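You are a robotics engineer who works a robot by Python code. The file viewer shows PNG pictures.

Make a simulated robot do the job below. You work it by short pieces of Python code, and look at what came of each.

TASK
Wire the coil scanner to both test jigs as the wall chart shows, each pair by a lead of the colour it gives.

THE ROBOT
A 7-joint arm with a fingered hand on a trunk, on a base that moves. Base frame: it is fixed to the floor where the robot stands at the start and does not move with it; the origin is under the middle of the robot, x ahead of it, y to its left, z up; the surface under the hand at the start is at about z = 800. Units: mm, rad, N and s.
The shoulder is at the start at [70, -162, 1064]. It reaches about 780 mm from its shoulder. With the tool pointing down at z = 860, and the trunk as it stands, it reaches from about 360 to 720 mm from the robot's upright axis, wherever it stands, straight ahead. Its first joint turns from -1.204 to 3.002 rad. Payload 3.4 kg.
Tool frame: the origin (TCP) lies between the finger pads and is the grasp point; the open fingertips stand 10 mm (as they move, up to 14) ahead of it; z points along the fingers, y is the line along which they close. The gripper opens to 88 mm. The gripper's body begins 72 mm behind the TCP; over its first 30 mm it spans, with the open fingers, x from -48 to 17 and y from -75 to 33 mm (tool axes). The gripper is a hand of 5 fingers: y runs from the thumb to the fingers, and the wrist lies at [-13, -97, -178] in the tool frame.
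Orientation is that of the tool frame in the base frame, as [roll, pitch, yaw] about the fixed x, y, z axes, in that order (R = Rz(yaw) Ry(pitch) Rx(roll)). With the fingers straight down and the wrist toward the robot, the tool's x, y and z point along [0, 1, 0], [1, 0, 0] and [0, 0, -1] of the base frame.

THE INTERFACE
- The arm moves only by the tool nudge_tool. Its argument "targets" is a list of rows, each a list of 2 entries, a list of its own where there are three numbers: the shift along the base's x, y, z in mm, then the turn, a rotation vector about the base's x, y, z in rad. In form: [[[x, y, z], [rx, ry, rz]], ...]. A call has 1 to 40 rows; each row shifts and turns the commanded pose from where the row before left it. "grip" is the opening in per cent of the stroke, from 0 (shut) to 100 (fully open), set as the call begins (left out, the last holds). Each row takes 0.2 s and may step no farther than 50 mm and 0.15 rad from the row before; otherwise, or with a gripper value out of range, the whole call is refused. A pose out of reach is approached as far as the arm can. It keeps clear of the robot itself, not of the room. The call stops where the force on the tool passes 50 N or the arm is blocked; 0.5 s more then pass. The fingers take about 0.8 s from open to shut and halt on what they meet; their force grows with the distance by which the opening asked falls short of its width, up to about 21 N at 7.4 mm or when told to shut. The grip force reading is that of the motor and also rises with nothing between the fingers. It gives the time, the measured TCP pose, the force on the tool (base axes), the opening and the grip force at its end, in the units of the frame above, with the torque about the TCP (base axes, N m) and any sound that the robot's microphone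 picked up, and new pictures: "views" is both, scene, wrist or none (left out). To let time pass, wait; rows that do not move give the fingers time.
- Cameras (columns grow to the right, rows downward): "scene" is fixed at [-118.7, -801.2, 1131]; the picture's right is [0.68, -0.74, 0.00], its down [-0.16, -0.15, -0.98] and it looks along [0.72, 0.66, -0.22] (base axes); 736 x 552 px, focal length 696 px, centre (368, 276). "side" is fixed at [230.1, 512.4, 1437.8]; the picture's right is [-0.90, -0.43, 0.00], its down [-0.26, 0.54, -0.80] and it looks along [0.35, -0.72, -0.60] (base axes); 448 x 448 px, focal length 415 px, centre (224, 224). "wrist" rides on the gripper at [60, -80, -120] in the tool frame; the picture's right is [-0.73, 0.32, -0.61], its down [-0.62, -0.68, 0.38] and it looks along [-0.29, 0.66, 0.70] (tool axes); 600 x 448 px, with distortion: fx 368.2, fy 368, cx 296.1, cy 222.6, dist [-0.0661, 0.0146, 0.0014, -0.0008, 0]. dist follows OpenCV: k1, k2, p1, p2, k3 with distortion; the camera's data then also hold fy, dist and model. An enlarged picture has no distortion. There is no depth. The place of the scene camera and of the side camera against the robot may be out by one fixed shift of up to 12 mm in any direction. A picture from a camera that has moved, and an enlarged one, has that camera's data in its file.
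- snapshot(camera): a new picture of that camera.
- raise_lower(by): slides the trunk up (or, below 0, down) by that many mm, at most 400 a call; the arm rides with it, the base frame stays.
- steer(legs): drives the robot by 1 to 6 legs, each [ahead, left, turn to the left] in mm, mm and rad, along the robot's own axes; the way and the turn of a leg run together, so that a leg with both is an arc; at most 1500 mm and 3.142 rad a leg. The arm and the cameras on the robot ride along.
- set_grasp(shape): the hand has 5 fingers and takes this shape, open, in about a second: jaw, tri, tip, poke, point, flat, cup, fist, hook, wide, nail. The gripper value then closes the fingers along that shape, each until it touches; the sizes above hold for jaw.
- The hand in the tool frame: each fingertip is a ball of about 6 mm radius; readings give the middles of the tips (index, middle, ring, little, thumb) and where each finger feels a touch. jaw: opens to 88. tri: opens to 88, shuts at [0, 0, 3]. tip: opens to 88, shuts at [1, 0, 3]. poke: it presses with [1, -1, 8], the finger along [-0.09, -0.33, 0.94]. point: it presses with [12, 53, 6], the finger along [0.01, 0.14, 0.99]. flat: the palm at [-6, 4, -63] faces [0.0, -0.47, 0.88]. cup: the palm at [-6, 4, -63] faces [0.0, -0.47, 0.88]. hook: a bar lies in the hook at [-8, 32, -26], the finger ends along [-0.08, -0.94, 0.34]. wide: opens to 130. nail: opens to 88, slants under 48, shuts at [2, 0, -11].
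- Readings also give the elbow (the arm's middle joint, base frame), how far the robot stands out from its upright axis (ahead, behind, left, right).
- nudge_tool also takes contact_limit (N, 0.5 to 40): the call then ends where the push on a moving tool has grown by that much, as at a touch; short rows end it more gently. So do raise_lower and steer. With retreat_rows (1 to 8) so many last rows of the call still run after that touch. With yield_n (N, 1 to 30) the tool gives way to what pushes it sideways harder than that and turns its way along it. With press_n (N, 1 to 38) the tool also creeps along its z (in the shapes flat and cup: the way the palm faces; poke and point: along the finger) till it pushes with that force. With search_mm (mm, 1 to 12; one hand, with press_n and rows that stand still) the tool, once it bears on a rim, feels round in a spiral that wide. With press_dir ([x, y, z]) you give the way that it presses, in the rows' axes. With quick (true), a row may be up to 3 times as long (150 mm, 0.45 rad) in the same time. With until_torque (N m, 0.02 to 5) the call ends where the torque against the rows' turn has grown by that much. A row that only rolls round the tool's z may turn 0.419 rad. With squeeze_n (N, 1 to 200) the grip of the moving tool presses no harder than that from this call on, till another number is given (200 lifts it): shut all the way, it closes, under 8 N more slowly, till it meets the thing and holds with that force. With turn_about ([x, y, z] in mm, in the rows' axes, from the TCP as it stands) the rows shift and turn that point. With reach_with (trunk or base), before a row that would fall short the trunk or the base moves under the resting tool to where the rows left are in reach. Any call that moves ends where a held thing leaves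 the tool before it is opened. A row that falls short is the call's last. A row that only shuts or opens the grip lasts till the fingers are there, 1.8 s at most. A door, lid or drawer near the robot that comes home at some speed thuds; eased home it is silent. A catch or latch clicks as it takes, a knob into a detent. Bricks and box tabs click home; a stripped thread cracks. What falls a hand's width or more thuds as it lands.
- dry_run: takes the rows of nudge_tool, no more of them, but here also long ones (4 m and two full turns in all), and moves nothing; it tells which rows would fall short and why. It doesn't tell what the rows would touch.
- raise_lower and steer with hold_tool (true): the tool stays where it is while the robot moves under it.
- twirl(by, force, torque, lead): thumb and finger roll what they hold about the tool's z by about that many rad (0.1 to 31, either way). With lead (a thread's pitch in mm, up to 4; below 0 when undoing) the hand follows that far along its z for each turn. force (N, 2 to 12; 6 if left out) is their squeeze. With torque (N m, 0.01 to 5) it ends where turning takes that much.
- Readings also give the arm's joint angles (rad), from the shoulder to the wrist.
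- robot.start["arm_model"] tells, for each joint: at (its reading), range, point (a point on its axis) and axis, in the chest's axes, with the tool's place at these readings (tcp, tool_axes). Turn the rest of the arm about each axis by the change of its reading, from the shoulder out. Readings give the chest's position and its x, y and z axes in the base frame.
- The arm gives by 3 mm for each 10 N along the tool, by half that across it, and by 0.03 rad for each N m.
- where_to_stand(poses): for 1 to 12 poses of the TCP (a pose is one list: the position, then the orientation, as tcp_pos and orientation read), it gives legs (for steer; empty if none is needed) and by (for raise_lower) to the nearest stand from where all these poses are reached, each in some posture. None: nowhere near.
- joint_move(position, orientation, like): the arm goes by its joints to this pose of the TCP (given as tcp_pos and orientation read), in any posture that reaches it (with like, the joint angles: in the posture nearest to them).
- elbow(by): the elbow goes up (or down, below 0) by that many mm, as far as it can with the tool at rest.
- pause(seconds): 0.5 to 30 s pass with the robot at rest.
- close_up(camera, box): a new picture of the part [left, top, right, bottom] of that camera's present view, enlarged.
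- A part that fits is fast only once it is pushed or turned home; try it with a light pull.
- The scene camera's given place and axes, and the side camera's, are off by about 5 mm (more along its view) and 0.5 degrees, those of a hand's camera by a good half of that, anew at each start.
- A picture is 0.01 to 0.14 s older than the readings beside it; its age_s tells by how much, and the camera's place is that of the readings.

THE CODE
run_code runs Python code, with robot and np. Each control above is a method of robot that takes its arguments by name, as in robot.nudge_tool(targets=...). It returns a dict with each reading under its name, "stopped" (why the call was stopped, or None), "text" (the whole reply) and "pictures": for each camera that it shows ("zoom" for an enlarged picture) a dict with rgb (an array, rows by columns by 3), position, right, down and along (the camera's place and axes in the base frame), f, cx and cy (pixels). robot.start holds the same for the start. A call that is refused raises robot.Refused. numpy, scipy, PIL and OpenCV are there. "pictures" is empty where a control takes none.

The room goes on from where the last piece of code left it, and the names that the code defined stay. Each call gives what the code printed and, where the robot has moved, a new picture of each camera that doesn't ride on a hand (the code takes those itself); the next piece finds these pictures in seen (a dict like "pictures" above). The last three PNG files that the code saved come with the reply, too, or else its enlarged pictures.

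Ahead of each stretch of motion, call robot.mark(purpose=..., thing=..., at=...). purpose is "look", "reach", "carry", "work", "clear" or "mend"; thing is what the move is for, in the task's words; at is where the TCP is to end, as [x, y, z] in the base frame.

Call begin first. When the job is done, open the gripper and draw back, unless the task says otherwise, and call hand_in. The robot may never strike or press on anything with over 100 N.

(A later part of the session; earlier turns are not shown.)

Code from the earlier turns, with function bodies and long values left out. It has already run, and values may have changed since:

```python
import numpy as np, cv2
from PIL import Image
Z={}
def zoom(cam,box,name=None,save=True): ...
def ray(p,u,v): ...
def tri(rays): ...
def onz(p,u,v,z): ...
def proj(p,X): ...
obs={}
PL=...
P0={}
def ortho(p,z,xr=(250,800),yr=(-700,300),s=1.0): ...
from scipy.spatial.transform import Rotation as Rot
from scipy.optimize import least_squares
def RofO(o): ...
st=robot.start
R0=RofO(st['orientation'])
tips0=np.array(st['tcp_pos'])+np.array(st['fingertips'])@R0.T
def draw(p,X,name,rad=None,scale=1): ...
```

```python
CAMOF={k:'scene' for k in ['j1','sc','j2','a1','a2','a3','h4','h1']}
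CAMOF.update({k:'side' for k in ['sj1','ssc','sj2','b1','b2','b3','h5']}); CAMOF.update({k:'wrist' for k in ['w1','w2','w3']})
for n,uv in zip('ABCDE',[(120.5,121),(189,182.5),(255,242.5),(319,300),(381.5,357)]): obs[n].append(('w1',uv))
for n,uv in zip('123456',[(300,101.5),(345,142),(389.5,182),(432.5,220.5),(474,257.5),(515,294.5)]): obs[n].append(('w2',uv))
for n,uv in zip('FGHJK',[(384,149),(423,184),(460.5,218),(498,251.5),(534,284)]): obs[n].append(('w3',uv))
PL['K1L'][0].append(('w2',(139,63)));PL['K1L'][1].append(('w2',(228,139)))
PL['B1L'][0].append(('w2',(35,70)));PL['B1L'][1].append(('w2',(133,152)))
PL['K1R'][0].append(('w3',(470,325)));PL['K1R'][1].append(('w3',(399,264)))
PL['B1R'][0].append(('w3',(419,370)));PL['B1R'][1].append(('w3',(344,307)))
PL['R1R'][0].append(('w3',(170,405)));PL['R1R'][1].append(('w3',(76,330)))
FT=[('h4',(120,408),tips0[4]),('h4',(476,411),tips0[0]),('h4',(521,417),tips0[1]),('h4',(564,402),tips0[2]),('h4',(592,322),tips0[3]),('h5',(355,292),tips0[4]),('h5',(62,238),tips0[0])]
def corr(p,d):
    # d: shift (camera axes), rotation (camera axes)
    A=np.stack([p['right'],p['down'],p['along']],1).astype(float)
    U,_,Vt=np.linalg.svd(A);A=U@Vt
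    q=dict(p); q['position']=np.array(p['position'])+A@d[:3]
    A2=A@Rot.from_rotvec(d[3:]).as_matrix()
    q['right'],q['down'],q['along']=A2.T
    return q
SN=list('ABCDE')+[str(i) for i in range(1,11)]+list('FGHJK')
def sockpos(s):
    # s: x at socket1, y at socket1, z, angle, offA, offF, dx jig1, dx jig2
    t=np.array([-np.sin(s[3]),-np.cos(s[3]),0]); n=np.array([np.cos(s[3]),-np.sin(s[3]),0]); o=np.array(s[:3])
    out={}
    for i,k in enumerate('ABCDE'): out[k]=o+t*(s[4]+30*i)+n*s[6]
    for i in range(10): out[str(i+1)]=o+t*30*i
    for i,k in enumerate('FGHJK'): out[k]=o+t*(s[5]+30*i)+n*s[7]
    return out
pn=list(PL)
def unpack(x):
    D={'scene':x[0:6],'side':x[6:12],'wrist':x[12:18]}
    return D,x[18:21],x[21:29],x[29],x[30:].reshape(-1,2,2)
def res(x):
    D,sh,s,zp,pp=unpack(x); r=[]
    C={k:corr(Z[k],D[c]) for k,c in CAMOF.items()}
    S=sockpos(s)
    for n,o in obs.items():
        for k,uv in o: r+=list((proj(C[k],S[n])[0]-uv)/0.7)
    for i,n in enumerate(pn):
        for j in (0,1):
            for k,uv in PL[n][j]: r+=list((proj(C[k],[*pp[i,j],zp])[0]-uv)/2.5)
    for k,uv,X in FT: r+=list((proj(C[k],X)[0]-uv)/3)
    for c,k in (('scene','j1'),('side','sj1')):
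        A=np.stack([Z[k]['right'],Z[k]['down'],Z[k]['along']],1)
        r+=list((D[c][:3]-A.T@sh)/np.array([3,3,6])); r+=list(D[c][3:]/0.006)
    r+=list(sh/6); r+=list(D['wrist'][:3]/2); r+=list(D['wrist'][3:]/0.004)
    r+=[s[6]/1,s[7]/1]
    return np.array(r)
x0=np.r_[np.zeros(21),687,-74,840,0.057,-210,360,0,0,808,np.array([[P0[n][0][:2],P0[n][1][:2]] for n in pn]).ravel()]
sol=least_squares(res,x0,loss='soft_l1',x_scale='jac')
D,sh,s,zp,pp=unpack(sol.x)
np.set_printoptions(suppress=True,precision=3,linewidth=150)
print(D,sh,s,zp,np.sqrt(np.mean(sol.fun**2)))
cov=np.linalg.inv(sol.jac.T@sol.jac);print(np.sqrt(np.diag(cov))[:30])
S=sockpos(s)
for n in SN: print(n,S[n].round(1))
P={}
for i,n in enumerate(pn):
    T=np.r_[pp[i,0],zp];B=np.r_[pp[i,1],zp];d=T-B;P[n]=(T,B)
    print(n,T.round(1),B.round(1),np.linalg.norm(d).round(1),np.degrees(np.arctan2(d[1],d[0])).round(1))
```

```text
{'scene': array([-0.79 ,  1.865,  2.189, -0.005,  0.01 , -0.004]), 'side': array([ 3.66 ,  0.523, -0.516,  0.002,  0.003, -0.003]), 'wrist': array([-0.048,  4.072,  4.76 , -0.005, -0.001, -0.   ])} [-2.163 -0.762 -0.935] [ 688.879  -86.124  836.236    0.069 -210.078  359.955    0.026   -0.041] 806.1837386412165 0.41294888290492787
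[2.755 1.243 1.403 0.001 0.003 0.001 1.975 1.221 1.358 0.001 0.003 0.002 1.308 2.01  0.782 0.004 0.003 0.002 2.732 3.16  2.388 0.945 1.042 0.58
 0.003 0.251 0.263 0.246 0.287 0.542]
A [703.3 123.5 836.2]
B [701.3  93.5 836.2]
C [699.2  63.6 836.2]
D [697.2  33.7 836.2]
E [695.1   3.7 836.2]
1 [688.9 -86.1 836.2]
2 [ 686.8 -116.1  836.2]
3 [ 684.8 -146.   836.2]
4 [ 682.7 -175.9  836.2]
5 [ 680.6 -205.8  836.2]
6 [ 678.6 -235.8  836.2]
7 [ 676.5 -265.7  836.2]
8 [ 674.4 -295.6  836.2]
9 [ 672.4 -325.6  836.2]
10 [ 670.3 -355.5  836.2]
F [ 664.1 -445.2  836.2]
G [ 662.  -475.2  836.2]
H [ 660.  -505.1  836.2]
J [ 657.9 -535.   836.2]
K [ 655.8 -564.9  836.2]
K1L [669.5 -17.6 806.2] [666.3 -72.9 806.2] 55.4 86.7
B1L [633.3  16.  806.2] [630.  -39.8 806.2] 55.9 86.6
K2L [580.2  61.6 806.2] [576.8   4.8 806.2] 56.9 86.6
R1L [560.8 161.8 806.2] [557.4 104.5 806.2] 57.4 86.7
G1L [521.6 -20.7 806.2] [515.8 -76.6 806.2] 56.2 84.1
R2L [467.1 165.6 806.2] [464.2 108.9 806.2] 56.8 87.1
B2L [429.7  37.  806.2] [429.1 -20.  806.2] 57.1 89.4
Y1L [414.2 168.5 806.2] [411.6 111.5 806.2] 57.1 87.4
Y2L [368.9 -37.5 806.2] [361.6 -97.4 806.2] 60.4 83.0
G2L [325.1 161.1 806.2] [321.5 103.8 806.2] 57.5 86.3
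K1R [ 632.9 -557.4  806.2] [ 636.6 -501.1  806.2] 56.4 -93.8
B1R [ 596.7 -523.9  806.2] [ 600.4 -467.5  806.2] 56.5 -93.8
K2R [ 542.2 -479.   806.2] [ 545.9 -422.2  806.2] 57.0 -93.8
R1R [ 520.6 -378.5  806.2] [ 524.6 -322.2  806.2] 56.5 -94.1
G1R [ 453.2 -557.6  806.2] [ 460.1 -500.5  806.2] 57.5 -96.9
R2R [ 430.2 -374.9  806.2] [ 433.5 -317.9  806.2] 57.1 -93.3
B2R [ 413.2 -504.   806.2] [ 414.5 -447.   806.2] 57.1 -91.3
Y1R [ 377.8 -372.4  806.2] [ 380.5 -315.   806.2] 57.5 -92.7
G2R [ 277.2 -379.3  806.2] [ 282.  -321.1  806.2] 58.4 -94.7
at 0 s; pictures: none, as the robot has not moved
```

```python
CD={'scene':D['scene'].copy(),'side':D['side'].copy(),'wrist':D['wrist'].copy()}
c=corr(Z['j2'],CD['scene'])
T,B=P['B1R']; u=(B-T)/np.linalg.norm(B-T)
for t in [0,16,17,18,46,47,48,56,57]: print(t,proj(c,T+u*t).round(0))
print('px/mm',c['f']/((T+u*30-c['position'])@c['along']))
Image.fromarray(cv2.resize(Z['j2']['rgb'][370:520,40:320],None,fx=3,fy=3,interpolation=cv2.INTER_CUBIC)).save('pl.png')
for nm,k,uv,k2,uv2 in [('coil top j1','j1',(437,50),'w1',(448,38)),('postA','j1',(280,95),'w1',(323,62)),('postB','j1',(368,114),'w1',(411,147)),('j1 topR','j1',(443,221),'w1',(484,344)),('j1 botR','j1',(446,494),'w1',(397,435))]:
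    print(nm,tri([ray(corr(Z[k],CD['scene']),*uv),ray(corr(Z[k2],CD['wrist']),*uv2)]))
cs=corr(robot.start['pictures']['scene'],CD['scene']); cd=corr(robot.start['pictures']['side'],CD['side'])
print('table corners',onz(cs,35,347,800),onz(cs,290,512,800),onz(cs,590,552,800),onz(cs,736,431,800),onz(cd,391,195,800),onz(cd,283,448,800))
print('base',onz(cd,400,426,300),onz(cd,400,426,200), 'leg',onz(cd,350,335,0))
AM=robot.start['arm_model']
q0=np.array(AM['at']);PT=np.array(AM['point']);AX=np.array(AM['axis']);AX/=np.linalg.norm(AX,axis=1)[:,None];RNG=np.array(AM['range'])
TA=np.array(AM['tool_axes']).T; TP=np.array(AM['tcp'])
def rod(a,t):
    K=np.array([[0,-a[2],a[1]],[a[2],0,-a[0]],[-a[1],a[0],0]]);return np.eye(3)+np.sin(t)*K+(1-np.cos(t))*K@K
def fk(q,full=False):
    R=np.eye(3);t=np.zeros(3);pts=[];axs=[]
    for i in range(7):
        pts.append(R@PT[i]+t);axs.append(R@AX[i])
        Ri=rod(AX[i],q[i]-q0[i]); t=R@(PT[i]-Ri@PT[i])+t; R=R@Ri
    p=R@TP+t;Rt=R@TA
    return (p,Rt,np.array(pts),np.array(axs)) if full else (p,Rt)
print(fk(q0,True))
```

```text
0 [[289. 488.]]
16 [[223. 467.]]
17 [[219. 466.]]
18 [[215. 464.]]
46 [[104. 428.]]
47 [[100. 427.]]
48 [[ 96. 426.]]
56 [[ 65. 416.]]
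57 [[ 62. 415.]]
px/mm 4.324616746632615
coil top j1 (array([773.545,  58.386, 908.393]), [np.float64(0.7959008942162317), np.float64(0.7959008942163331)])
postA (array([731.429,  82.134, 897.643]), [np.float64(0.18017057153249916), np.float64(0.1801705715323606)])
postB (array([728.534,  42.404, 897.585]), [np.float64(0.22265796111018807), np.float64(0.22265796111037756)])
j1 topR (array([694.693, -20.167, 880.535]), [np.float64(0.30251068824688804), np.float64(0.30251068824688765)])
j1 botR (array([695.482, -20.742, 802.168]), [np.float64(0.09810176029890427), np.float64(0.09810176029897137)])
table corners [277.643 208.279 800.   ] [ 237.146 -392.599  800.   ] [ 357.508 -606.903  800.   ] [ 671.56  -628.982  800.   ] [ 228.067 -598.795  800.   ] [273.815 203.493 800.   ]
base [  37.134 -236.553  300.   ] [  20.491 -302.302  200.   ] leg [ 230.194 -754.784    0.   ]
(array([453.1, -44. ,  72.8]), array([[ 0.   ,  1.   ,  0.001],
       [ 1.   , -0.   , -0.001],
       [-0.001,  0.001, -1.   ]]), array([[  69.4,  -93.7,    0.2],
       [  69.4, -160.3,    0.3],
       [ 118.2, -207.1,   63.7],
       [ 246.2, -292.6,  218.1],
       [ 293.8, -222.3,  242.5],
       [ 356.1,  -56.3,  250.6],
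       [ 389.2,  -56.4,  206.7]]), array([[ 0.   , -1.   ,  0.001],
       [ 0.792, -0.001, -0.61 ],
       [ 0.526, -0.505,  0.684],
       [-0.686,  0.224,  0.692],
       [ 0.351,  0.935,  0.046],
       [ 0.758, -0.313,  0.572],
       [ 0.602, -0.001, -0.798]]))
at 0 s; pictures: pl.png
```

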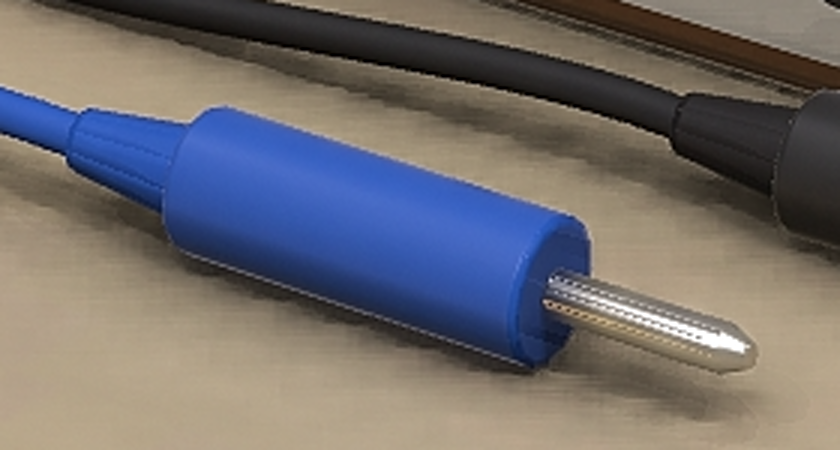

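```python
import time
TH=s[3]; NRM=np.array([np.cos(TH),-np.sin(TH),0.]); LAT=np.array([np.sin(TH),np.cos(TH),0.]); UP=np.array([0,0,1.])
def toolR(u,sign,a,roll=0.):
    # u: pin direction; sign +1: pin toward tool +x ; a: tilt of fingers toward the pin; roll about pin (positive: hand leans to thumb side)
    u=np.array(u,float);u/=np.linalg.norm(u)
    dn=-UP-u*(-UP@u);dn/=np.linalg.norm(dn)
    z=np.sin(a)*u+np.cos(a)*dn; x=sign*(np.cos(a)*u-np.sin(a)*dn); y=np.cross(z,x)
    R=np.stack([x,y,z],1)
    return Rot.from_rotvec(-sign*u*roll).as_matrix()@R
def chest(bx,by,hd,z): return np.array([bx,by,z]),Rot.from_euler('z',hd).as_matrix()
MID=RNG.mean(1);HALF=(RNG[:,1]-RNG[:,0])/2
def ik(p,R,q,ch,iters=60,ns=0.0):
    pc=ch[1].T@(p-ch[0]);Rc=ch[1].T@R;q=q.copy()
    for it in range(iters):
        pp_,Rt,pts,axs=fk(q,True)
        e=np.r_[(pc-pp_)/300,Rot.from_matrix(Rc@Rt.T).as_rotvec()]
        J=np.vstack([np.cross(axs,pp_-pts).T/300,axs.T])
        t=(q-MID)/HALF
        g=-t**7/HALF*ns
        w=np.ones(7)
        for rep in range(3):
            Jw=J*w; Ji=Jw.T@np.linalg.inv(Jw@Jw.T+1e-3*np.eye(6))
            dq=Ji@e+ (np.eye(7)-Ji@Jw)@(g*w)*(it<iters-10)
            bad=((q+dq>RNG[:,1]-0.01)&(dq>0)&(q>RNG[:,1]-0.03))|((q+dq<RNG[:,0]+0.01)&(dq<0)&(q<RNG[:,0]+0.03))
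            if not bad.any(): break
            w[bad]=0
        m=np.abs(dq).max()
        if m>0.3: dq*=0.3/m
        q=np.clip(q+dq,RNG[:,0]+0.01,RNG[:,1]-0.01)
        if m<1e-4 and np.linalg.norm(e)<1e-3: break
    pp_,Rt=fk(q); 
    return q,np.linalg.norm(pc-pp_),np.linalg.norm(Rot.from_matrix(Rc@Rt.T).as_rotvec())
print(toolR([0,1,0],1,0,0.2).round(2),toolR([0,-1,0],-1,0,0.2).round(2))
qn=np.array([1.2,0.5,-0.8,1.2,0.5,-0.3,0.5])
def best(p,R,ch,n=6,seed=0):
    rg=np.random.default_rng(seed);out=None
    for i in range(n):
        qi=[q0,qn][i] if i<2 else MID+HALF*rg.uniform(-.7,.7,7)
        q,ep,er=ik(p,R,qi,ch,40,0.3)
        sc=-(ep+300*er) if ep+300*er>2 else np.min(np.minimum(q-RNG[:,0],RNG[:,1]-q))
        if out is None or sc>out[0]: out=(sc,q)
    return out
t=time.time()
for sign in (1,-1):
  for a in (10,25,40):
    R=toolR(NRM,sign,np.radians(a))
    print(sign,a,[round(best(np.array([660,y,836.]),R,chest(90,0,0,1064),3)[0],2) for y in (150,50,-50,-150,-250,-350,-450,-550)])
print(time.time()-t)
```

```text
[[ 0.    0.98  0.2 ]
 [ 1.    0.    0.  ]
 [ 0.    0.2  -0.98]] [[ 0.    0.98  0.2 ]
 [ 1.    0.    0.  ]
 [ 0.    0.2  -0.98]]
1 10 [np.float64(-114.98), np.float64(-38.38), np.float64(0.01), np.float64(0.03), np.float64(0.06), np.float64(0.08), np.float64(0.28), np.float64(0.24)]
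1 25 [np.float64(-97.77), np.float64(-13.81), np.float64(-21.58), np.float64(-24.58), np.float64(0.01), np.float64(0.07), np.float64(0.26), np.float64(0.35)]
1 40 [np.float64(-124.02), np.float64(-80.86), np.float64(-91.39), np.float64(-36.46), np.float64(0.04), np.float64(0.15), np.float64(0.22), np.float64(0.47)]
-1 10 [np.float64(0.45), np.float64(0.59), np.float64(0.54), np.float64(0.44), np.float64(0.41), np.float64(0.1), np.float64(-55.1), np.float64(-130.86)]
-1 25 [np.float64(0.53), np.float64(0.76), np.float64(0.7), np.float64(0.76), np.float64(0.59), np.float64(0.46), np.float64(-8.19), np.float64(-89.19)]
-1 40 [np.float64(0.58), np.float64(0.75), np.float64(0.7), np.float64(0.06), np.float64(0.79), np.float64(0.52), np.float64(0.34), np.float64(-64.8)]
6.01243257522583
at 0 s; pictures: none, as the robot has not moved
```

```python
SH=PT[1].copy(); WR=PT[5].copy(); WT=TA.T@(WR-TP)
def rodv(a,t):
    a=np.broadcast_to(a,t.shape+(3,));K=np.zeros(t.shape+(3,3))
    K[...,0,1]=-a[...,2];K[...,0,2]=a[...,1];K[...,1,0]=a[...,2];K[...,1,2]=-a[...,0];K[...,2,0]=-a[...,1];K[...,2,1]=a[...,0]
    return np.eye(3)+np.sin(t)[...,None,None]*K+(1-np.cos(t))[...,None,None]*(K@K)
def ang(a,p,q):
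    p=p-a*(p@a)[...,None];q=q-a*(q@a)[...,None]
    return np.arctan2(np.cross(p,q)@a,(p*q).sum(-1))
def dec3(R,a1,a2,a3,br):
    v=R@a3; c=a1@a2; 
    al=(v@a1-c*(a2@a3))/(1-c*c); be=(a2@a3-c*(v@a1))/(1-c*c); cr=np.cross(a1,a2)
    g2=(1-al**2-be**2-2*al*be*c)/(cr@cr); g=br*np.sqrt(np.maximum(g2,0))
    z=al[:,None]*a1+be[:,None]*a2+g[:,None]*cr
    t2=ang(a2,np.broadcast_to(a3,z.shape),z); t1=ang(a1,z,v)
    R3=np.swapaxes(rodv(a1,t1)@rodv(a2,t2),1,2)@R
    e=np.cross(a3,a2);e/=np.linalg.norm(e)
    return np.stack([t1,t2,ang(a3,np.broadcast_to(e,z.shape),R3@e)],1)
Q4=np.linspace(0.25,RNG[3,1],400); W4=(rodv(AX[3],Q4-q0[3])@(WR-PT[3]))+PT[3]-SH; D4=np.linalg.norm(W4,axis=1)
PSI=np.linspace(-np.pi,np.pi,72,endpoint=False)
def wrapq(q): return (q-MID+np.pi)%(2*np.pi)-np.pi+MID
def aik(p,R,ch,psi=PSI):
    pc=ch[1].T@(p-ch[0]);Rc=ch[1].T@R; w=pc+Rc@WT-SH; d=np.linalg.norm(w)
    if d>D4[0] or d<D4[-1]: return None,min(D4[0]-d,d-D4[-1])
    q4=np.interp(d,D4[::-1],Q4[::-1]); R4=rod(AX[3],q4-q0[3]); w0=R4@(WR-PT[3])+PT[3]-SH
    a=w0/np.linalg.norm(w0);b=w/d;cr=np.cross(a,b)
    Ra=rod(cr/np.linalg.norm(cr),np.arctan2(np.linalg.norm(cr),a@b))
    R3=rodv(b,psi)@Ra; Rw=np.swapaxes(R3@R4,1,2)@(Rc@TA.T)
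    el=(R3@(PT[3]-SH)+SH)@ch[1].T+ch[0]
    out=[]
    for b1 in (1,-1):
        A=dec3(R3,AX[0],AX[1],AX[2],b1)
        for b2 in (1,-1):
            Bq=dec3(Rw,AX[4],AX[5],AX[6],b2)
            out.append(wrapq(np.c_[A+q0[:3],np.full(len(psi),q4),Bq+q0[4:]]))
    return np.array(out),el
def marg(q): 
    m=np.minimum(q-RNG[:,0],RNG[:,1]-q); m[...,3]=np.minimum(m[...,3],(q[...,3]-0.4)); return m.min(-1)
ch0=chest(0,0,0,1064)
Q,el=aik(TP+ch0[0],TA,ch0)
dd=np.abs(Q-q0).sum(-1);i=np.unravel_index(dd.argmin(),dd.shape);print(i,Q[i],q0,fk(Q[i])[0]-TP)
def bm(p,R,ch,br=None,getq=False):
    Q,el=aik(p,R,ch)
    if Q is None: return (-0.2+el/100,None) if getq else -0.2+el/100
    m=marg(Q)
    m=np.minimum(m,((el[:,2]-930)/200)[None])
    if br is not None: m=m[br:br+1];Q=Q[br:br+1]
    i=np.unravel_index(m.argmax(),m.shape)
    return (m[i],Q[i]) if getq else m[i]
t=time.time()
for hd in (0,0.4,0.8):
 for zc in (1064,1200,1300):
  print('hd',hd,'z',zc)
  for sign,a in ((1,10),(1,25),(-1,30)):
    R=toolR(NRM,sign,np.radians(a))
    print('  ',sign,a,np.round([bm(np.array([660,y,836.]),R,chest(100,0,hd,zc)) for y in range(250,-651,-100)],2))
print(time.time()-t)
```

```text
(np.int64(0), np.int64(36)) [ 2.485  0.531 -1.832  1.83   1.765 -1.396  1.252] [ 2.485  0.531 -1.832  1.83   1.765 -1.396  1.252] [0.    0.    0.001]
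hd 0 z 1064
   1 10 [-1.32 -0.62 -0.12  0.01  0.03  0.06  0.12  0.33  0.47 -0.49]
   1 25 [-1.09 -0.34 -0.02  0.05  0.05  0.06  0.11  0.29  0.53  0.03]
   -1 30 [ 0.23  0.56  0.7   0.65  0.65  0.64  0.55  0.19 -0.81 -1.59]
hd 0 z 1200
   1 10 [-1.57 -0.88 -0.3   0.06  0.11  0.13  0.21  0.39 -0.08 -0.76]
   1 25 [-1.37 -0.66 -0.02  0.07  0.1   0.12  0.21  0.39  0.45 -0.49]
   -1 30 [ 0.11  0.49  0.78  0.83  0.85  0.88  0.54 -0.4  -1.09 -1.85]
hd 0 z 1300
   1 10 [-1.9  -1.25 -0.7  -0.26  0.17  0.24  0.36 -0.1  -0.6  -1.13]
   1 25 [-1.73 -1.07 -0.49  0.13  0.16  0.25  0.39  0.41 -0.36 -0.91]
   -1 30 [-0.47  0.33  0.65  0.77  0.72  0.5  -0.27 -0.82 -1.46 -2.19]
hd 0.4 z 1064
   1 10 [-0.65 -0.15 -0.03 -0.04  0.08  0.26  0.46  0.69  0.68 -0.35]
   1 25 [-0.43 -0.06  0.01 -0.04  0.05  0.23  0.43  0.65  0.69  0.24]
   -1 30 [ 0.66  0.68  0.54  0.5   0.59  0.8   0.62  0.18 -0.78 -1.63]
hd 0.4 z 1200
   1 10 [-0.92 -0.23  0.03  0.08  0.12  0.27  0.46  0.69  0.36 -0.63]
   1 25 [-0.74 -0.05  0.02  0.04  0.07  0.22  0.41  0.63  0.63 -0.4 ]
   -1 30 [ 0.73  0.83  0.77  0.73  0.82  1.01  0.66 -0.31 -1.07 -1.88]
hd 0.4 z 1300
   1 10 [-1.28 -0.64  0.08  0.15  0.19  0.32  0.5   0.45 -0.4  -1.01]
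   1 25 [-1.14 -0.47  0.09  0.13  0.18  0.3   0.45  0.66 -0.1  -0.82]
   -1 30 [ 0.48  0.85  1.02  1.05  0.97  0.73  0.17 -0.73 -1.44 -2.22]
hd 0.8 z 1064
   1 10 [-0.06  0.08  0.15  0.27  0.45  0.59  0.76  0.77  0.56 -0.57]
   1 25 [ 0.   -0.02  0.06  0.19  0.37  0.42  0.59  0.75  0.79 -0.32]
   -1 30 [ 0.62  0.44  0.35  0.39  0.43  0.41  0.45 -0.23 -1.09 -1.98]
hd 0.8 z 1200
   1 10 [-0.27  0.13  0.17  0.27  0.42  0.59  0.66  0.83  0.17 -0.84]
   1 25 [ 0.11  0.03  0.08  0.2   0.34  0.51  0.54  0.46  0.47 -0.64]
   -1 30 [ 0.75  0.67  0.58  0.62  0.78  0.68  0.31 -0.55 -1.36 -2.22]
hd 0.8 z 1300
   1 10 [-0.67  0.25  0.23  0.3   0.43  0.58  0.62  0.42 -0.52 -1.21]
   1 25 [-0.54  0.14  0.13  0.22  0.33  0.48  0.62  0.61 -0.34 -1.04]
   -1 30 [ 0.9   0.97  0.9   0.93  0.92  0.62 -0.25 -0.95 -1.72 -2.54]
0.8268451690673828
at 0 s; pictures: none, as the robot has not moved
```

```python
zoom('scene',[0,340,283,552],'l1'); zoom('side',[298,200,448,448],'l2')
im=np.ascontiguousarray(Z['l2']['rgb'].copy()); c=corr(Z['l2'],CD['side'])
for zz,col in ((200,(255,0,0)),(300,(0,255,0)),(400,(0,0,255))):
    a=np.linspace(0,2*np.pi,100); uv=proj(c,np.c_[261*np.cos(a),261*np.sin(a),np.full(100,zz)])
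    cv2.polylines(im,[uv.astype(np.int32)],True,col,1)
Image.fromarray(im).save('l2.png')
c1=corr(Z['l1'],CD['scene'])
print(proj(c,[[228,-598,800],[228,-598,0],[277,208,800],[277,208,0]]))
```

```text
[[345.028  -8.729]
 [256.902 295.81 ]
 [144.495 451.35 ]
 [ 98.072 713.257]]
at 0 s; pictures: l1.png, l2.png
```

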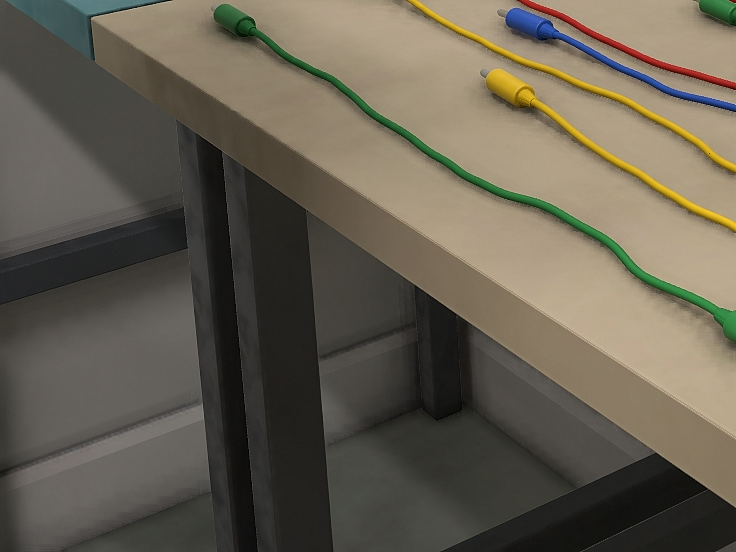

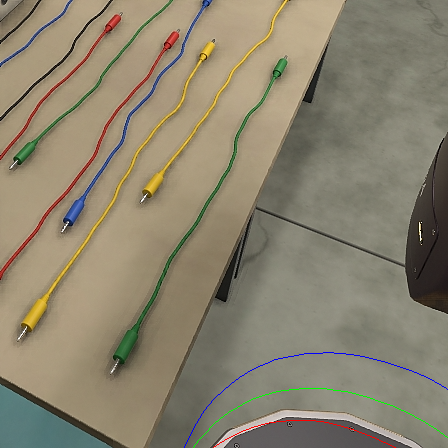

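```python
print('feet side',onz(c,228,300,0),onz(c,217,298,0),onz(c,237,278,0),onz(c,311,102,0))
for u,v in ((225,170),(246,180),(307,215),(182,130),(197,140)):
    o,d=ray(c1,u,v); print([ (o+d*(y-o[1])/d[1]).round(0) for y in (130,160,190)])
for u,v in ((407,270),(412,300),(448,313),(420,200),(448,150)):
    o,d=ray(c,u,v); print('trunk',[ (o+d*(y-o[1])/d[1]).round(0) for y in (100,0,-100)])
zoom('side',[348,130,448,330],'l3')
```

```text
feet side [ 283.032 -559.447    0.   ] [ 306.247 -553.831    0.   ] [ 279.274 -624.934    0.   ] [  234.215 -1320.978     0.   ]
[array([310., 130., 722.]), array([324., 160., 709.]), array([338., 190., 696.])]
[array([321., 130., 712.]), array([336., 160., 699.]), array([350., 190., 685.])]
[array([356., 130., 680.]), array([371., 160., 665.]), array([386., 190., 651.])]
[array([288., 130., 752.]), array([301., 160., 740.]), array([315., 190., 728.])]
[array([296., 130., 744.]), array([309., 160., 731.]), array([323., 190., 719.])]
trunk [array([136., 100., 992.]), array([114.,   0., 884.]), array([  92., -100.,  776.])]
trunk [array([124., 100., 964.]), array([100.,   0., 849.]), array([  75., -100.,  734.])]
trunk [array([100., 100., 964.]), array([ 70.,   0., 848.]), array([  39., -100.,  733.])]
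trunk [array([ 146.,  100., 1060.]), array([127.,   0., 969.]), array([ 107., -100.,  877.])]
trunk [array([ 143.,  100., 1108.]), array([ 123.,    0., 1028.]), array([ 103., -100.,  947.])]
at 0 s; pictures: l3.png
```

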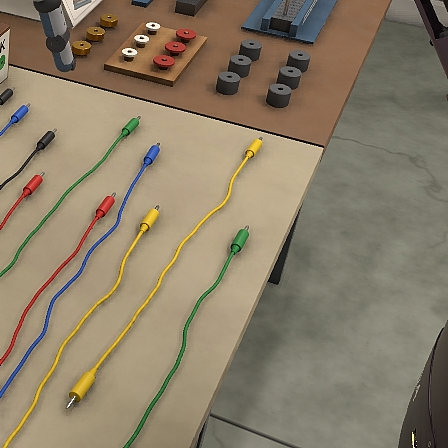

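```python
P['Y2R']=(np.array([312,-578,806.]),np.array([316,-521,806.]))
PLAN=[('K1','D','8'),('B1','5','H'),('K2','10','J'),('R1','A','3'),('G1','7','K'),('R2','2','F'),('B2','C','1'),('Y1','B','6'),('Y2','9','G'),('G2','E','4')]
def poses(l,af,ar):
    n,sl,sr=l;out=[]
    for e,sg,a,so in (('L',1,af,sl),('R',-1,ar,sr)):
        T,B=P[n+e];u=(T-B)/np.linalg.norm(T-B);g=T-36*u
        if e=='R':
            t=S[sl]-NRM*70; dd=np.linalg.norm((g-t)[:2])
            if dd>420: g=t+(g-t)*420/dd; g[2]=806
        out.append((g,toolR(u,sg,np.radians(a)))); out.append((S[so]-NRM*20,toolR(NRM,sg,np.radians(a))))
    return out
def okbase(bx,by): return min(np.hypot(bx-331,by-150),np.hypot(bx-283,by+559),np.hypot(bx-333,by-215))>280 and bx<252+0.065*(by+160)-140
t=time.time()
stands=[(bx,by,hd,zc) for bx in (40,75,110) for by in (-300,-200,-100,0,100) for hd in (0,0.3,0.6,0.9) for zc in (1100,1200,1300) if okbase(bx,by)]
print(len(stands))
M=np.array([[[bm(p,R,chest(*st_),br=0) for p,R in poses(l,20,30)] for l in PLAN] for st_ in stands])
print(time.time()-t)
for j,l in enumerate(PLAN):
    m=M[:,j].min(1); o=np.argsort(-m)[:3]
    print(l,[(stands[i],M[i,j].round(2).tolist()) for i in o])
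```

```text
120
27.576728105545044
('K1', 'D', '8') [((75, -100, 0.9, 1300), [0.82, 0.3, 0.59, 0.52]), ((40, 0, 0.9, 1200), [0.53, 0.33, 0.42, 0.3]), ((40, -100, 0.9, 1200), [0.79, 0.27, 0.47, 0.41])]
('B1', '5', 'H') [((40, -300, 0.9, 1300), [0.59, 0.35, 0.46, 0.55]), ((40, -200, 0.9, 1200), [0.52, 0.35, 0.44, 0.26]), ((75, -200, 0.9, 1300), [0.55, 0.32, 0.55, 0.25])]
('K2', '10', 'J') [((75, -300, 0.9, 1300), [0.45, 0.34, 0.34, 0.48]), ((40, -300, 0.9, 1300), [0.56, 0.42, 0.33, 0.51]), ((40, -300, 0.9, 1200), [0.42, 0.38, 0.32, 0.35])]
('R1', 'A', '3') [((75, 0, 0.9, 1300), [0.47, 0.32, 0.53, 0.6]), ((40, 100, 0.9, 1200), [0.43, 0.34, 0.32, 0.36]), ((40, 0, 0.9, 1200), [0.35, 0.29, 0.38, 0.46])]
('G1', '7', 'K') [((40, -300, 0.9, 1300), [0.34, 0.35, 0.38, 0.33]), ((75, -300, 0.9, 1300), [0.32, 0.28, 0.38, 0.44]), ((40, -300, 0.6, 1300), [0.39, 0.18, 0.37, 0.47])]
('R2', '2', 'F') [((40, -200, 0.9, 1300), [0.36, 0.36, 0.29, 0.4]), ((75, -200, 0.9, 1300), [0.32, 0.26, 0.29, 0.47]), ((110, -100, 0.6, 1300), [0.31, 0.12, 0.38, 0.39])]
('B2', 'C', '1') [((40, 0, 0.9, 1300), [0.48, 0.4, 0.46, 0.74]), ((40, 100, 0.9, 1300), [0.35, 0.46, 0.54, 0.53]), ((75, 0, 0.9, 1300), [0.41, 0.31, 0.38, 0.67])]
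('Y1', 'B', '6') [((75, 0, 0.9, 1300), [0.44, 0.3, 0.27, 0.49]), ((40, 0, 0.9, 1300), [0.41, 0.21, 0.35, 0.35]), ((40, 100, 0.6, 1200), [0.14, 0.13, 0.29, 0.38])]
('Y2', '9', 'G') [((40, -200, 0.6, 1300), [0.38, 0.31, 0.27, 0.36]), ((40, -200, 0.3, 1300), [0.34, 0.21, 0.41, 0.28]), ((110, -100, 0.3, 1300), [0.47, 0.2, 0.37, 0.22])]
('G2', 'E', '4') [((40, 0, 0.6, 1300), [0.42, 0.25, 0.3, 0.64]), ((40, -100, 0.9, 1300), [0.31, 0.21, 0.22, 0.74]), ((40, 0, 0.9, 1300), [0.44, 0.43, 0.17, 0.61])]
at 0 s; pictures: none, as the robot has not moved
```

```python
t=time.time()
stands=[(bx,by,hd,zc) for bx in (30,70,105) for by in (-350,-280,-210,-140,-70,0) for hd in (0.7,0.95,1.2,1.45) for zc in (1230,1290,1350) if okbase(bx,by)]
print(len(stands))
M=np.array([[[bm(p,R,chest(*st_),br=0) for p,R in poses(l,20,30)] for l in PLAN] for st_ in stands])
print(time.time()-t)
for j,l in enumerate(PLAN):
    m=M[:,j].min(1); o=np.argsort(-m)[:3]
    print(l,[(stands[i],M[i,j].round(2).tolist()) for i in o])
for nm,g in (('all',range(10)),('left',[0,3,6,7,9]),('right',[1,2,4,5,8])):
    m=M[:,list(g)].min((1,2)); o=np.argsort(-m)[:4]
    for i in o: print(nm,stands[i],M[i,list(g)].min(0).round(2))
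```

```text
180
39.163843631744385
('K1', 'D', '8') [((70, -140, 1.2, 1290), [0.66, 0.47, 0.54, 0.41]), ((105, -210, 1.45, 1290), [0.57, 0.41, 0.45, 0.42]), ((105, -140, 1.2, 1290), [0.6, 0.41, 0.53, 0.41])]
('B1', '5', 'H') [((30, -350, 1.2, 1290), [0.63, 0.45, 0.51, 0.43]), ((70, -350, 1.2, 1290), [0.54, 0.45, 0.45, 0.41]), ((30, -280, 0.95, 1290), [0.67, 0.4, 0.52, 0.49])]
('K2', '10', 'J') [((30, -350, 1.2, 1290), [0.55, 0.58, 0.38, 0.4]), ((70, -350, 1.2, 1350), [0.49, 0.51, 0.38, 0.4]), ((30, -210, 0.7, 1230), [0.47, 0.38, 0.36, 0.36])]
('R1', 'A', '3') [((70, 0, 1.2, 1290), [0.52, 0.51, 0.4, 0.43]), ((30, 0, 0.95, 1230), [0.4, 0.4, 0.38, 0.52]), ((30, 0, 1.2, 1290), [0.57, 0.35, 0.49, 0.46])]
('G1', '7', 'K') [((70, -350, 0.95, 1350), [0.48, 0.36, 0.37, 0.47]), ((30, -350, 1.2, 1290), [0.31, 0.55, 0.32, 0.36]), ((30, -350, 0.95, 1290), [0.32, 0.39, 0.31, 0.49])]
('R2', '2', 'F') [((105, -210, 0.95, 1350), [0.38, 0.29, 0.31, 0.5]), ((70, -210, 0.95, 1350), [0.42, 0.31, 0.34, 0.28]), ((30, -210, 0.95, 1290), [0.32, 0.4, 0.27, 0.42])]
('B2', 'C', '1') [((30, 0, 0.95, 1290), [0.43, 0.43, 0.46, 0.7]), ((70, 0, 0.95, 1350), [0.51, 0.36, 0.43, 0.73]), ((70, 0, 0.95, 1290), [0.36, 0.35, 0.36, 0.63])]
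('Y1', 'B', '6') [((30, 0, 0.95, 1290), [0.39, 0.26, 0.34, 0.29]), ((70, 0, 0.95, 1290), [0.41, 0.34, 0.25, 0.45]), ((105, -70, 0.95, 1290), [0.33, 0.25, 0.23, 0.48])]
('Y2', '9', 'G') [((30, -280, 0.7, 1350), [0.4, 0.37, 0.31, 0.33]), ((30, -350, 0.95, 1350), [0.35, 0.41, 0.26, 0.55]), ((30, -210, 0.7, 1290), [0.34, 0.38, 0.24, 0.39])]
('G2', 'E', '4') [((30, 0, 0.7, 1290), [0.4, 0.31, 0.26, 0.63]), ((70, 0, 0.7, 1350), [0.5, 0.29, 0.26, 0.55]), ((105, -140, 0.95, 1350), [0.27, 0.2, 0.21, 0.87])]
all (105, -210, 1.2, 1230) [ 0.03 -0.41 -0.04 -0.24]
all (105, -140, 0.95, 1230) [ 0.03 -0.24 -0.01 -0.47]
all (105, -210, 1.45, 1230) [ 0.03  0.07 -0.1  -0.61]
all (70, -210, 1.2, 1230) [ 0.03 -0.62  0.03 -0.41]
left (70, 0, 0.7, 1230) [0.1  0.1  0.1  0.45]
left (70, 0, 0.95, 1290) [0.36 0.34 0.09 0.18]
left (30, 0, 0.95, 1230) [0.14 0.39 0.08 0.24]
left (105, -70, 1.2, 1350) [0.33 0.08 0.07 0.23]
right (70, -210, 0.7, 1230) [0.12 0.07 0.09 0.36]
right (105, -210, 0.7, 1290) [0.25 0.06 0.11 0.34]
right (30, -280, 0.95, 1230) [0.06 0.32 0.05 0.31]
right (30, -210, 0.7, 1230) [0.11 0.18 0.05 0.06]
at 0 s; pictures: none, as the robot has not moved
```

```python
robot.mark(purpose='reach',thing='black lead, left plug',at=[667,-54,810])
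r=robot.set_grasp(shape='tip'); print(r['text']); last=r
zoom('scene',[160,30,310,142],'h4'); zoom('side',[205,80,315,190],'h5')
Image.fromarray(robot.snapshot(camera='wrist')['pictures']['wrist']['rgb']).save('w.png')
```

```text
time: 0.9
tcp_pos: [454.0, -47.5, 1135.8]
orientation: [-3.14, -0.001, 1.571]
wrist_force: [0.5, 0.4, -0.1]
ft_torque: [0.0, -0.02, 0.0]
finger_gap: 88.2
gripper_force: 0.0
shape: tip
fingertips: [[1.3, 48.9, 2.2], [-7.0, -2.6, -34.4], [-21.3, -7.1, -41.3], [-30.7, -6.7, -47.0], [0.8, -51.0, 0.5]]
joint angles: [2.485, 0.532, -1.833, 1.831, 1.765, -1.396, 1.253]
elbow: [246.5, -295.0, 1280.9]
trunk travel left (down, up): [-550.0, 390.0]
robot x, y, heading: [-2.1, 0.3, -0.001]
stands out: [511.0, 261.0, 261.0, 361.0]
chest position: [0.2, -0.9, 1064.6]
chest axes: [[1.0, 0.0, -0.0005], [0.0, 1.0, 0.0013], [0.0005, -0.0013, 1.0]]
at 1 s; pictures: scene, side, h4.png, h5.png, w.png
```

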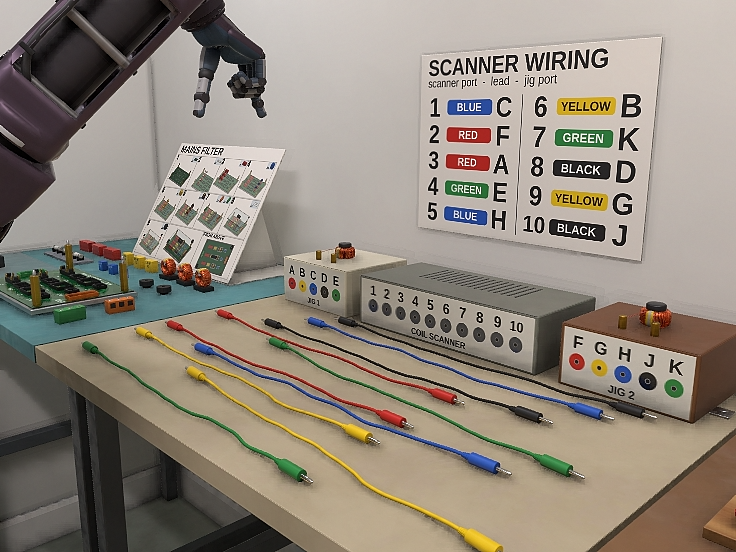

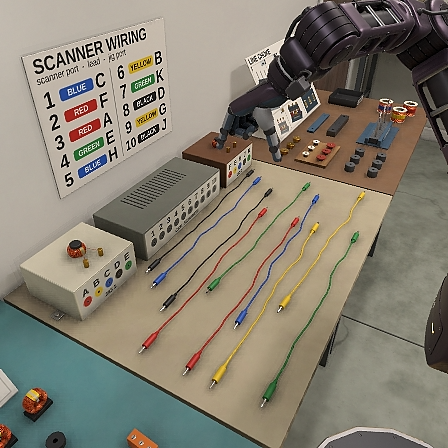

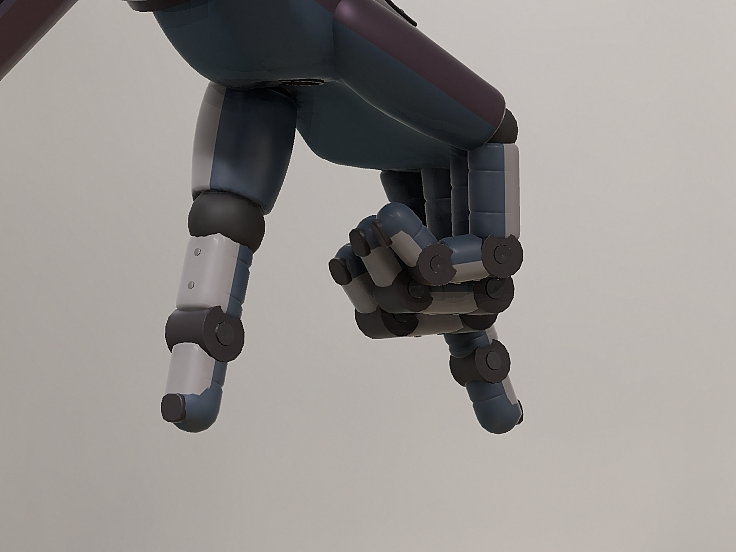

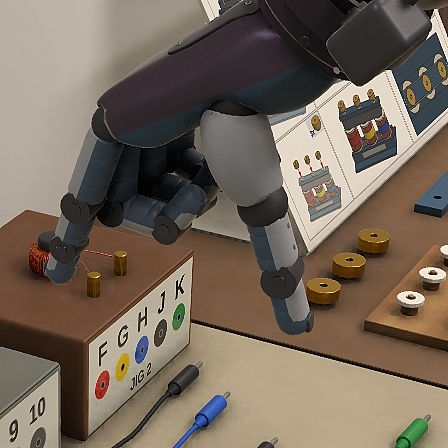

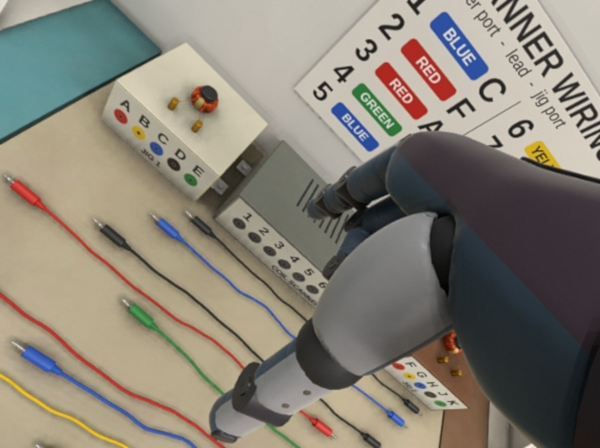

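```python
def ontool(p,u,v,r,xt):
    R=RofO(r['orientation']);o,d=ray(p,u,v);o=R.T@(o-np.array(r['tcp_pos']));d=R.T@d
    return (o+d*(xt-o[0])/d[0]).round(1)
c4=corr(Z['h4'],CD['scene']);c5=corr(Z['h5'],CD['side'])
for nm,u,v,xt in [('little PIP',504,258,-41),('little DIP',438,264,-39),('little MCP',500,125,-40),('ring PIP',497,293,-29),('ring DIP',420,292,-28),('mid DIP',402,322,-14),('mid PIP',482,317,-15),('idx DIP',492,361,-4),('thumb IP',226,334,-7),('thumb MCP',226,218,0),('thumb tip',197,409,1),('idx tip',495,411,1),('thumb nail',163,408,1),('idx nail',523,410,1)]:
    print(nm,ontool(c4,u,v,last,xt))
for nm,u,v,xt in [('idx MCP',105,125,10),('idx PIP',73,208,14),('idx DIP',61,252,10),('mid PIP',114,213,0),('mid DIP',165,231,0),('thumb IP',281,284,8),('thumb MCP',263,215,0),('idx tip',59,272,1),('th tip',292,321,1)]:
    print(nm,ontool(c5,u,v,last,xt))
print(c4['f']/((np.array(last['tcp_pos'])-c4['position'])@c4['along']))
```

```text
little PIP [-41.   17.5 -36.5]
little DIP [-39.   -2.4 -34.2]
little MCP [-40.   18.1 -69.4]
ring PIP [-29.   24.8 -28.2]
ring DIP [-28.    0.2 -27.6]
mid DIP [-14.    5.1 -20.5]
mid PIP [-15.   31.  -22.5]
idx DIP [ -4.   43.1 -11.5]
thumb IP [ -7.  -45.1 -16.2]
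thumb MCP [  0.  -38.7 -45. ]
thumb tip [  1.  -49.2   2.3]
idx tip [ 1.  47.9  1.7]
thumb nail [  1.  -59.3   2.1]
idx nail [ 1.  57.8  1.3]
idx MCP [ 10.   24.2 -66.6]
idx PIP [ 14.   35.4 -33.2]
idx DIP [ 10.   42.5 -11.7]
mid PIP [  0.   24.4 -27.7]
mid DIP [  0.    2.8 -24.5]
thumb IP [  8.  -48.2 -16.7]
thumb MCP [  0.  -36.4 -38.8]
idx tip [ 1.  47.8  1.9]
th tip [  1.  -51.5   1.2]
3.782581941703911
at 1 s; pictures: none, as the robot has not moved
```

```python
from scipy.interpolate import CubicSpline, PchipInterpolator
AF,AR,GD=np.radians(15),np.radians(32),38.
def cur(r=None):
    r=r or last; return np.array(r['tcp_pos'],float),RofO(r['orientation'])
def eul(R): return Rot.from_matrix(R).as_euler('xyz').tolist()
def chnow(r=None):
    r=r or last; return np.array(r['chest position'],float),np.array(r['chest axes']).T
def brief(r,tag=''):
    print(tag,'t',r['time'],'stop',r['stopped'],'tcp',r['tcp_pos'],'F',r['wrist_force'],'gap',r['finger_gap'],'gf',r['gripper_force'])
def path(wps,step=35.,rstep=0.12,start=None,endslow=True,cut=25.):
    """wps: list of (pos,R); polyline with rounded corners, eased at both ends; gives rows and poses"""
    p0,R0_=start or cur()
    Ps=[np.array(p0,float)]+[np.array(w[0],float) for w in wps]; Rs=[R0_]+[w[1] for w in wps]
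    V=[np.r_[Ps[0],np.zeros(3)]]; k=step/rstep
    base=Rot.from_matrix(Rs[len(Rs)//2])
    V=np.array([np.r_[p,k*(Rot.from_matrix(R)*base.inv()).as_rotvec()] for p,R in zip(Ps,Rs)])
    keep=[0]+[i for i in range(1,len(V)) if np.linalg.norm(V[i]-V[i-1])>1e-6]; V=V[keep]
    if len(V)==1: return [[[0,0,0],[0,0,0]]],[(p0,R0_)]
    pts=[V[0]]
    for i in range(1,len(V)-1):
        a,b=V[i-1]-V[i],V[i+1]-V[i]; la,lb=np.linalg.norm(a),np.linalg.norm(b)
        ca=min(cut,la*0.5); cb=min(cut,lb*0.5); A_,B_=V[i]+a/la*ca,V[i]+b/lb*cb
        for t in np.linspace(0,1,9): pts.append((1-t)**2*A_+2*t*(1-t)*V[i]+t*t*B_)
    pts.append(V[-1]); pts=np.array(pts); dv=np.diff(pts,axis=0)
    L=np.r_[0,np.cumsum(np.maximum(np.linalg.norm(dv[:,:3],axis=1),np.linalg.norm(dv[:,3:],axis=1))+1e-9)]
    for n in range(1,200):
        w=np.minimum(1,np.minimum(0.3+0.35*np.arange(n),(0.25+0.25*np.arange(n))[::-1] if endslow else 1))
        if w.sum()*step>=L[-1]: break
    sv=np.cumsum(w)/w.sum()*L[-1]
    X=np.stack([np.interp(sv,L,pts[:,j]) for j in range(6)],1)
    rows=[];pp_,RR=Ps[0],Rot.from_matrix(Rs[0]);out=[]
    for x in X:
        Rn=Rot.from_rotvec(x[3:]/k)*base
        rows.append([(x[:3]-pp_).round(3).tolist(),(Rn*RR.inv()).as_rotvec().round(5).tolist()]);pp_,RR=x[:3],Rn;out.append((pp_,Rn.as_matrix()))
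    return rows,out
def pickpose(T,u,sign,g=GD,roll=0.,a=None,zt=3.5):
    R=toolR(u,sign,(AF if sign>0 else AR) if a is None else a,roll); G=np.array(T)-g*np.array(u)
    return G-R@np.array([1,0,zt]),R
def uof(n): T,B=P[n]; return (T-B)/np.linalg.norm(T-B)
ps=[pickpose(P['K1L'][0],uof('K1L'),1,roll=0.2),pickpose(S['D']-8*NRM,NRM,1),pickpose(S['D']+16*NRM,NRM,1),pickpose(np.array([638,-440,806]),-LAT,-1,roll=0.2),pickpose(S['8']+16*NRM,NRM,-1)]
def findstand(ps,bxs=(30,50,70,90,105),bys=range(-350,30,35),hds=(0.8,0.95,1.1,1.25),zs=(1230,1260,1290,1320),n=6):
    st_=[(bx,by,hd,zc) for bx in bxs for by in bys for hd in hds for zc in zs if okbase(bx,by)]
    out=[]
    for s_ in st_:
        m=[]
        for p,R in ps:
            m.append(bm(p,R,chest(*s_),br=0))
            if m[-1]<0.1: break
        out.append((min(m),s_,np.round(m,2)))
    out.sort(key=lambda t:-t[0])
    for o in out[:n]: print(o[1:])
    return out
o=findstand(ps,n=10)
```

```text
((90, -140, 1.25, 1320), array([0.65, 0.46, 0.44, 0.56, 0.43]))
((105, -140, 1.25, 1320), array([0.64, 0.41, 0.47, 0.52, 0.43]))
((70, -105, 1.25, 1320), array([0.66, 0.5 , 0.47, 0.62, 0.41]))
((70, -70, 1.1, 1320), array([0.69, 0.41, 0.49, 0.66, 0.42]))
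((50, -70, 1.1, 1290), array([0.64, 0.44, 0.5 , 0.58, 0.41]))
((70, -140, 1.25, 1290), array([0.6 , 0.45, 0.43, 0.54, 0.41]))
((90, -175, 1.25, 1260), array([0.52, 0.42, 0.4 , 0.43, 0.41]))
((105, -175, 1.25, 1290), array([0.57, 0.4 , 0.41, 0.5 , 0.43]))
((90, -105, 1.25, 1320), array([0.62, 0.45, 0.5 , 0.57, 0.4 ]))
((90, -140, 1.25, 1290), array([0.59, 0.42, 0.45, 0.52, 0.39]))
at 1 s; pictures: none, as the robot has not moved
```

```python
LOG=[]
def nudge(rows,**k):
    global last
    r=robot.nudge_tool(targets=rows,**k); last=r; LOG.append(('n',k,r['time'],r['tcp_pos'],r['wrist_force'])); return r
def go(wps,grip=None,step=35.,rstep=0.12,cut=25.,check=True,endslow=True,**k):
    rows,ps=path(wps,step,rstep,cut=cut,endslow=endslow)
    if grip is not None: k['grip']=grip
    if check and len(rows)<=40:
        d=robot.dry_run(targets=rows)
        if 'short' in d['text'] and 'No row' not in d['text'] and 'no row' not in d['text']: print('DRY',d['text']); raise RuntimeError('dry run')
    for i in range(0,len(rows),40):
        r=nudge(rows[i:i+40],**k)
        if r['stopped']: break
    p,R=cur(); print('go',len(rows),'rows; err',(p-wps[-1][0]).round(1),Rot.from_matrix(R@wps[-1][1].T).as_rotvec().round(3),end=' '); brief(r)
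    return r
pk,Rk=pickpose(P['K1L'][0],uof('K1L'),1,roll=0.2)
hov=np.array([628,-72,925.])
rows,_=path([(hov,Rk)])
print(len(rows),robot.dry_run(targets=rows)['text'])
print([round(bm(hov,Rk,chest(60*t,-70*t,1.1*t,1300),br=0),2) for t in np.linspace(0,1,6)],bm(hov,Rk,chest(0,0,0,1064),br=0,getq=True))
```

```text
11 every row is in reach
fingertips at the last pose, as now bent (base frame): [[676.0, -72.0, 934.0], [617.0, -86.0, 957.0], [612.0, -101.0, 959.0], [611.0, -111.0, 961.0], [579.0, -67.0, 915.0]]
[np.float64(0.79), np.float64(0.68), np.float64(0.6), np.float64(0.54), np.float64(0.52), np.float64(0.48)] (np.float64(0.5830131383385713), array([ 1.862,  0.612, -1.983,  1.657,  0.956, -0.789,  1.539]))
at 1 s; pictures: scene, side
```

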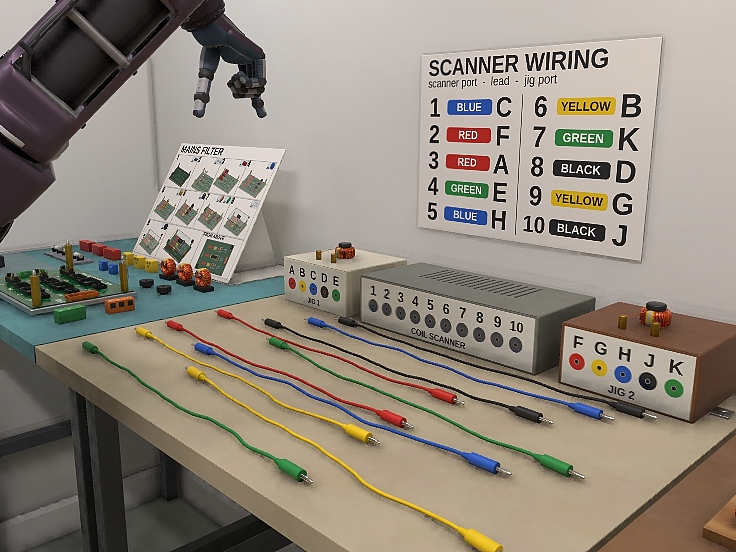

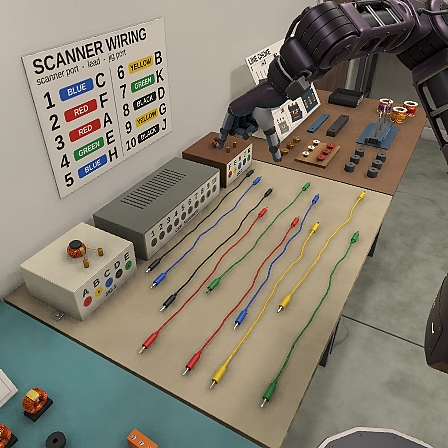

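```python
def go(wps,grip=None,step=35.,rstep=0.12,cut=25.,check=True,endslow=True,**k):
    rows,ps=path(wps,step,rstep,cut=cut,endslow=endslow)
    if grip is not None: k['grip']=grip
    if check:
        d=robot.dry_run(targets=rows[:40])
        if 'every row is in reach' not in d['text']: print('DRY',d['text']); raise RuntimeError('dry run')
    for i in range(0,len(rows),40):
        r=nudge(rows[i:i+40],**k)
        if r['stopped']: break
    p,R=cur(); print('go',len(rows),'rows; err',(p-wps[-1][0]).round(1),Rot.from_matrix(R@wps[-1][1].T).as_rotvec().round(3),end=' '); brief(r)
    return r
r=go([(hov,Rk)],grip=31); print(r['text'])
VIEW={}
def wsnap(name):
    p=robot.snapshot(camera='wrist')['pictures']['wrist']; Z[name]=p; VIEW[name]=last; Image.fromarray(p['rgb']).save(name+'.png'); return p
wsnap('wa')
```

```text
go 11 rows; err [-0.7  1.6  0.9] [ 0.002  0.001 -0.002]  t 4.5 stop None tcp [627.3, -70.4, 925.9] F [-0.2, 0.2, 0.4] gap 27.7 gf 0.0
time: 4.5
tcp_pos: [627.3, -70.4, 925.9]
orientation: [2.936, -0.258, 1.564]
wrist_force: [-0.2, 0.2, 0.4]
ft_torque: [-0.02, 0.0, -0.03]
finger_gap: 27.7
gripper_force: 0.0
shape: tip
fingertips: [[0.5, 19.7, 2.6], [-6.7, -3.2, -39.2], [-21.2, -5.9, -45.9], [-31.8, -6.9, -52.2], [-0.2, -20.5, 3.6]]
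joint angles: [1.918, 0.581, -2.066, 1.662, 0.963, -0.75, 1.599]
elbow: [328.9, -308.1, 1145.3]
joints allow a turn about the tool's z of: [1.571, -0.524]
trunk travel left (down, up): [-550.0, 390.0]
robot x, y, heading: [-2.1, 0.3, -0.001]
stands out: [664.0, 261.0, 261.0, 387.0]
chest position: [1.8, -1.7, 1064.0]
chest axes: [[1.0, 0.0, -0.0011], [0.0, 1.0, 0.0015], [0.0011, -0.0015, 1.0]]
at 5 s; pictures: scene, side, wa.png
```

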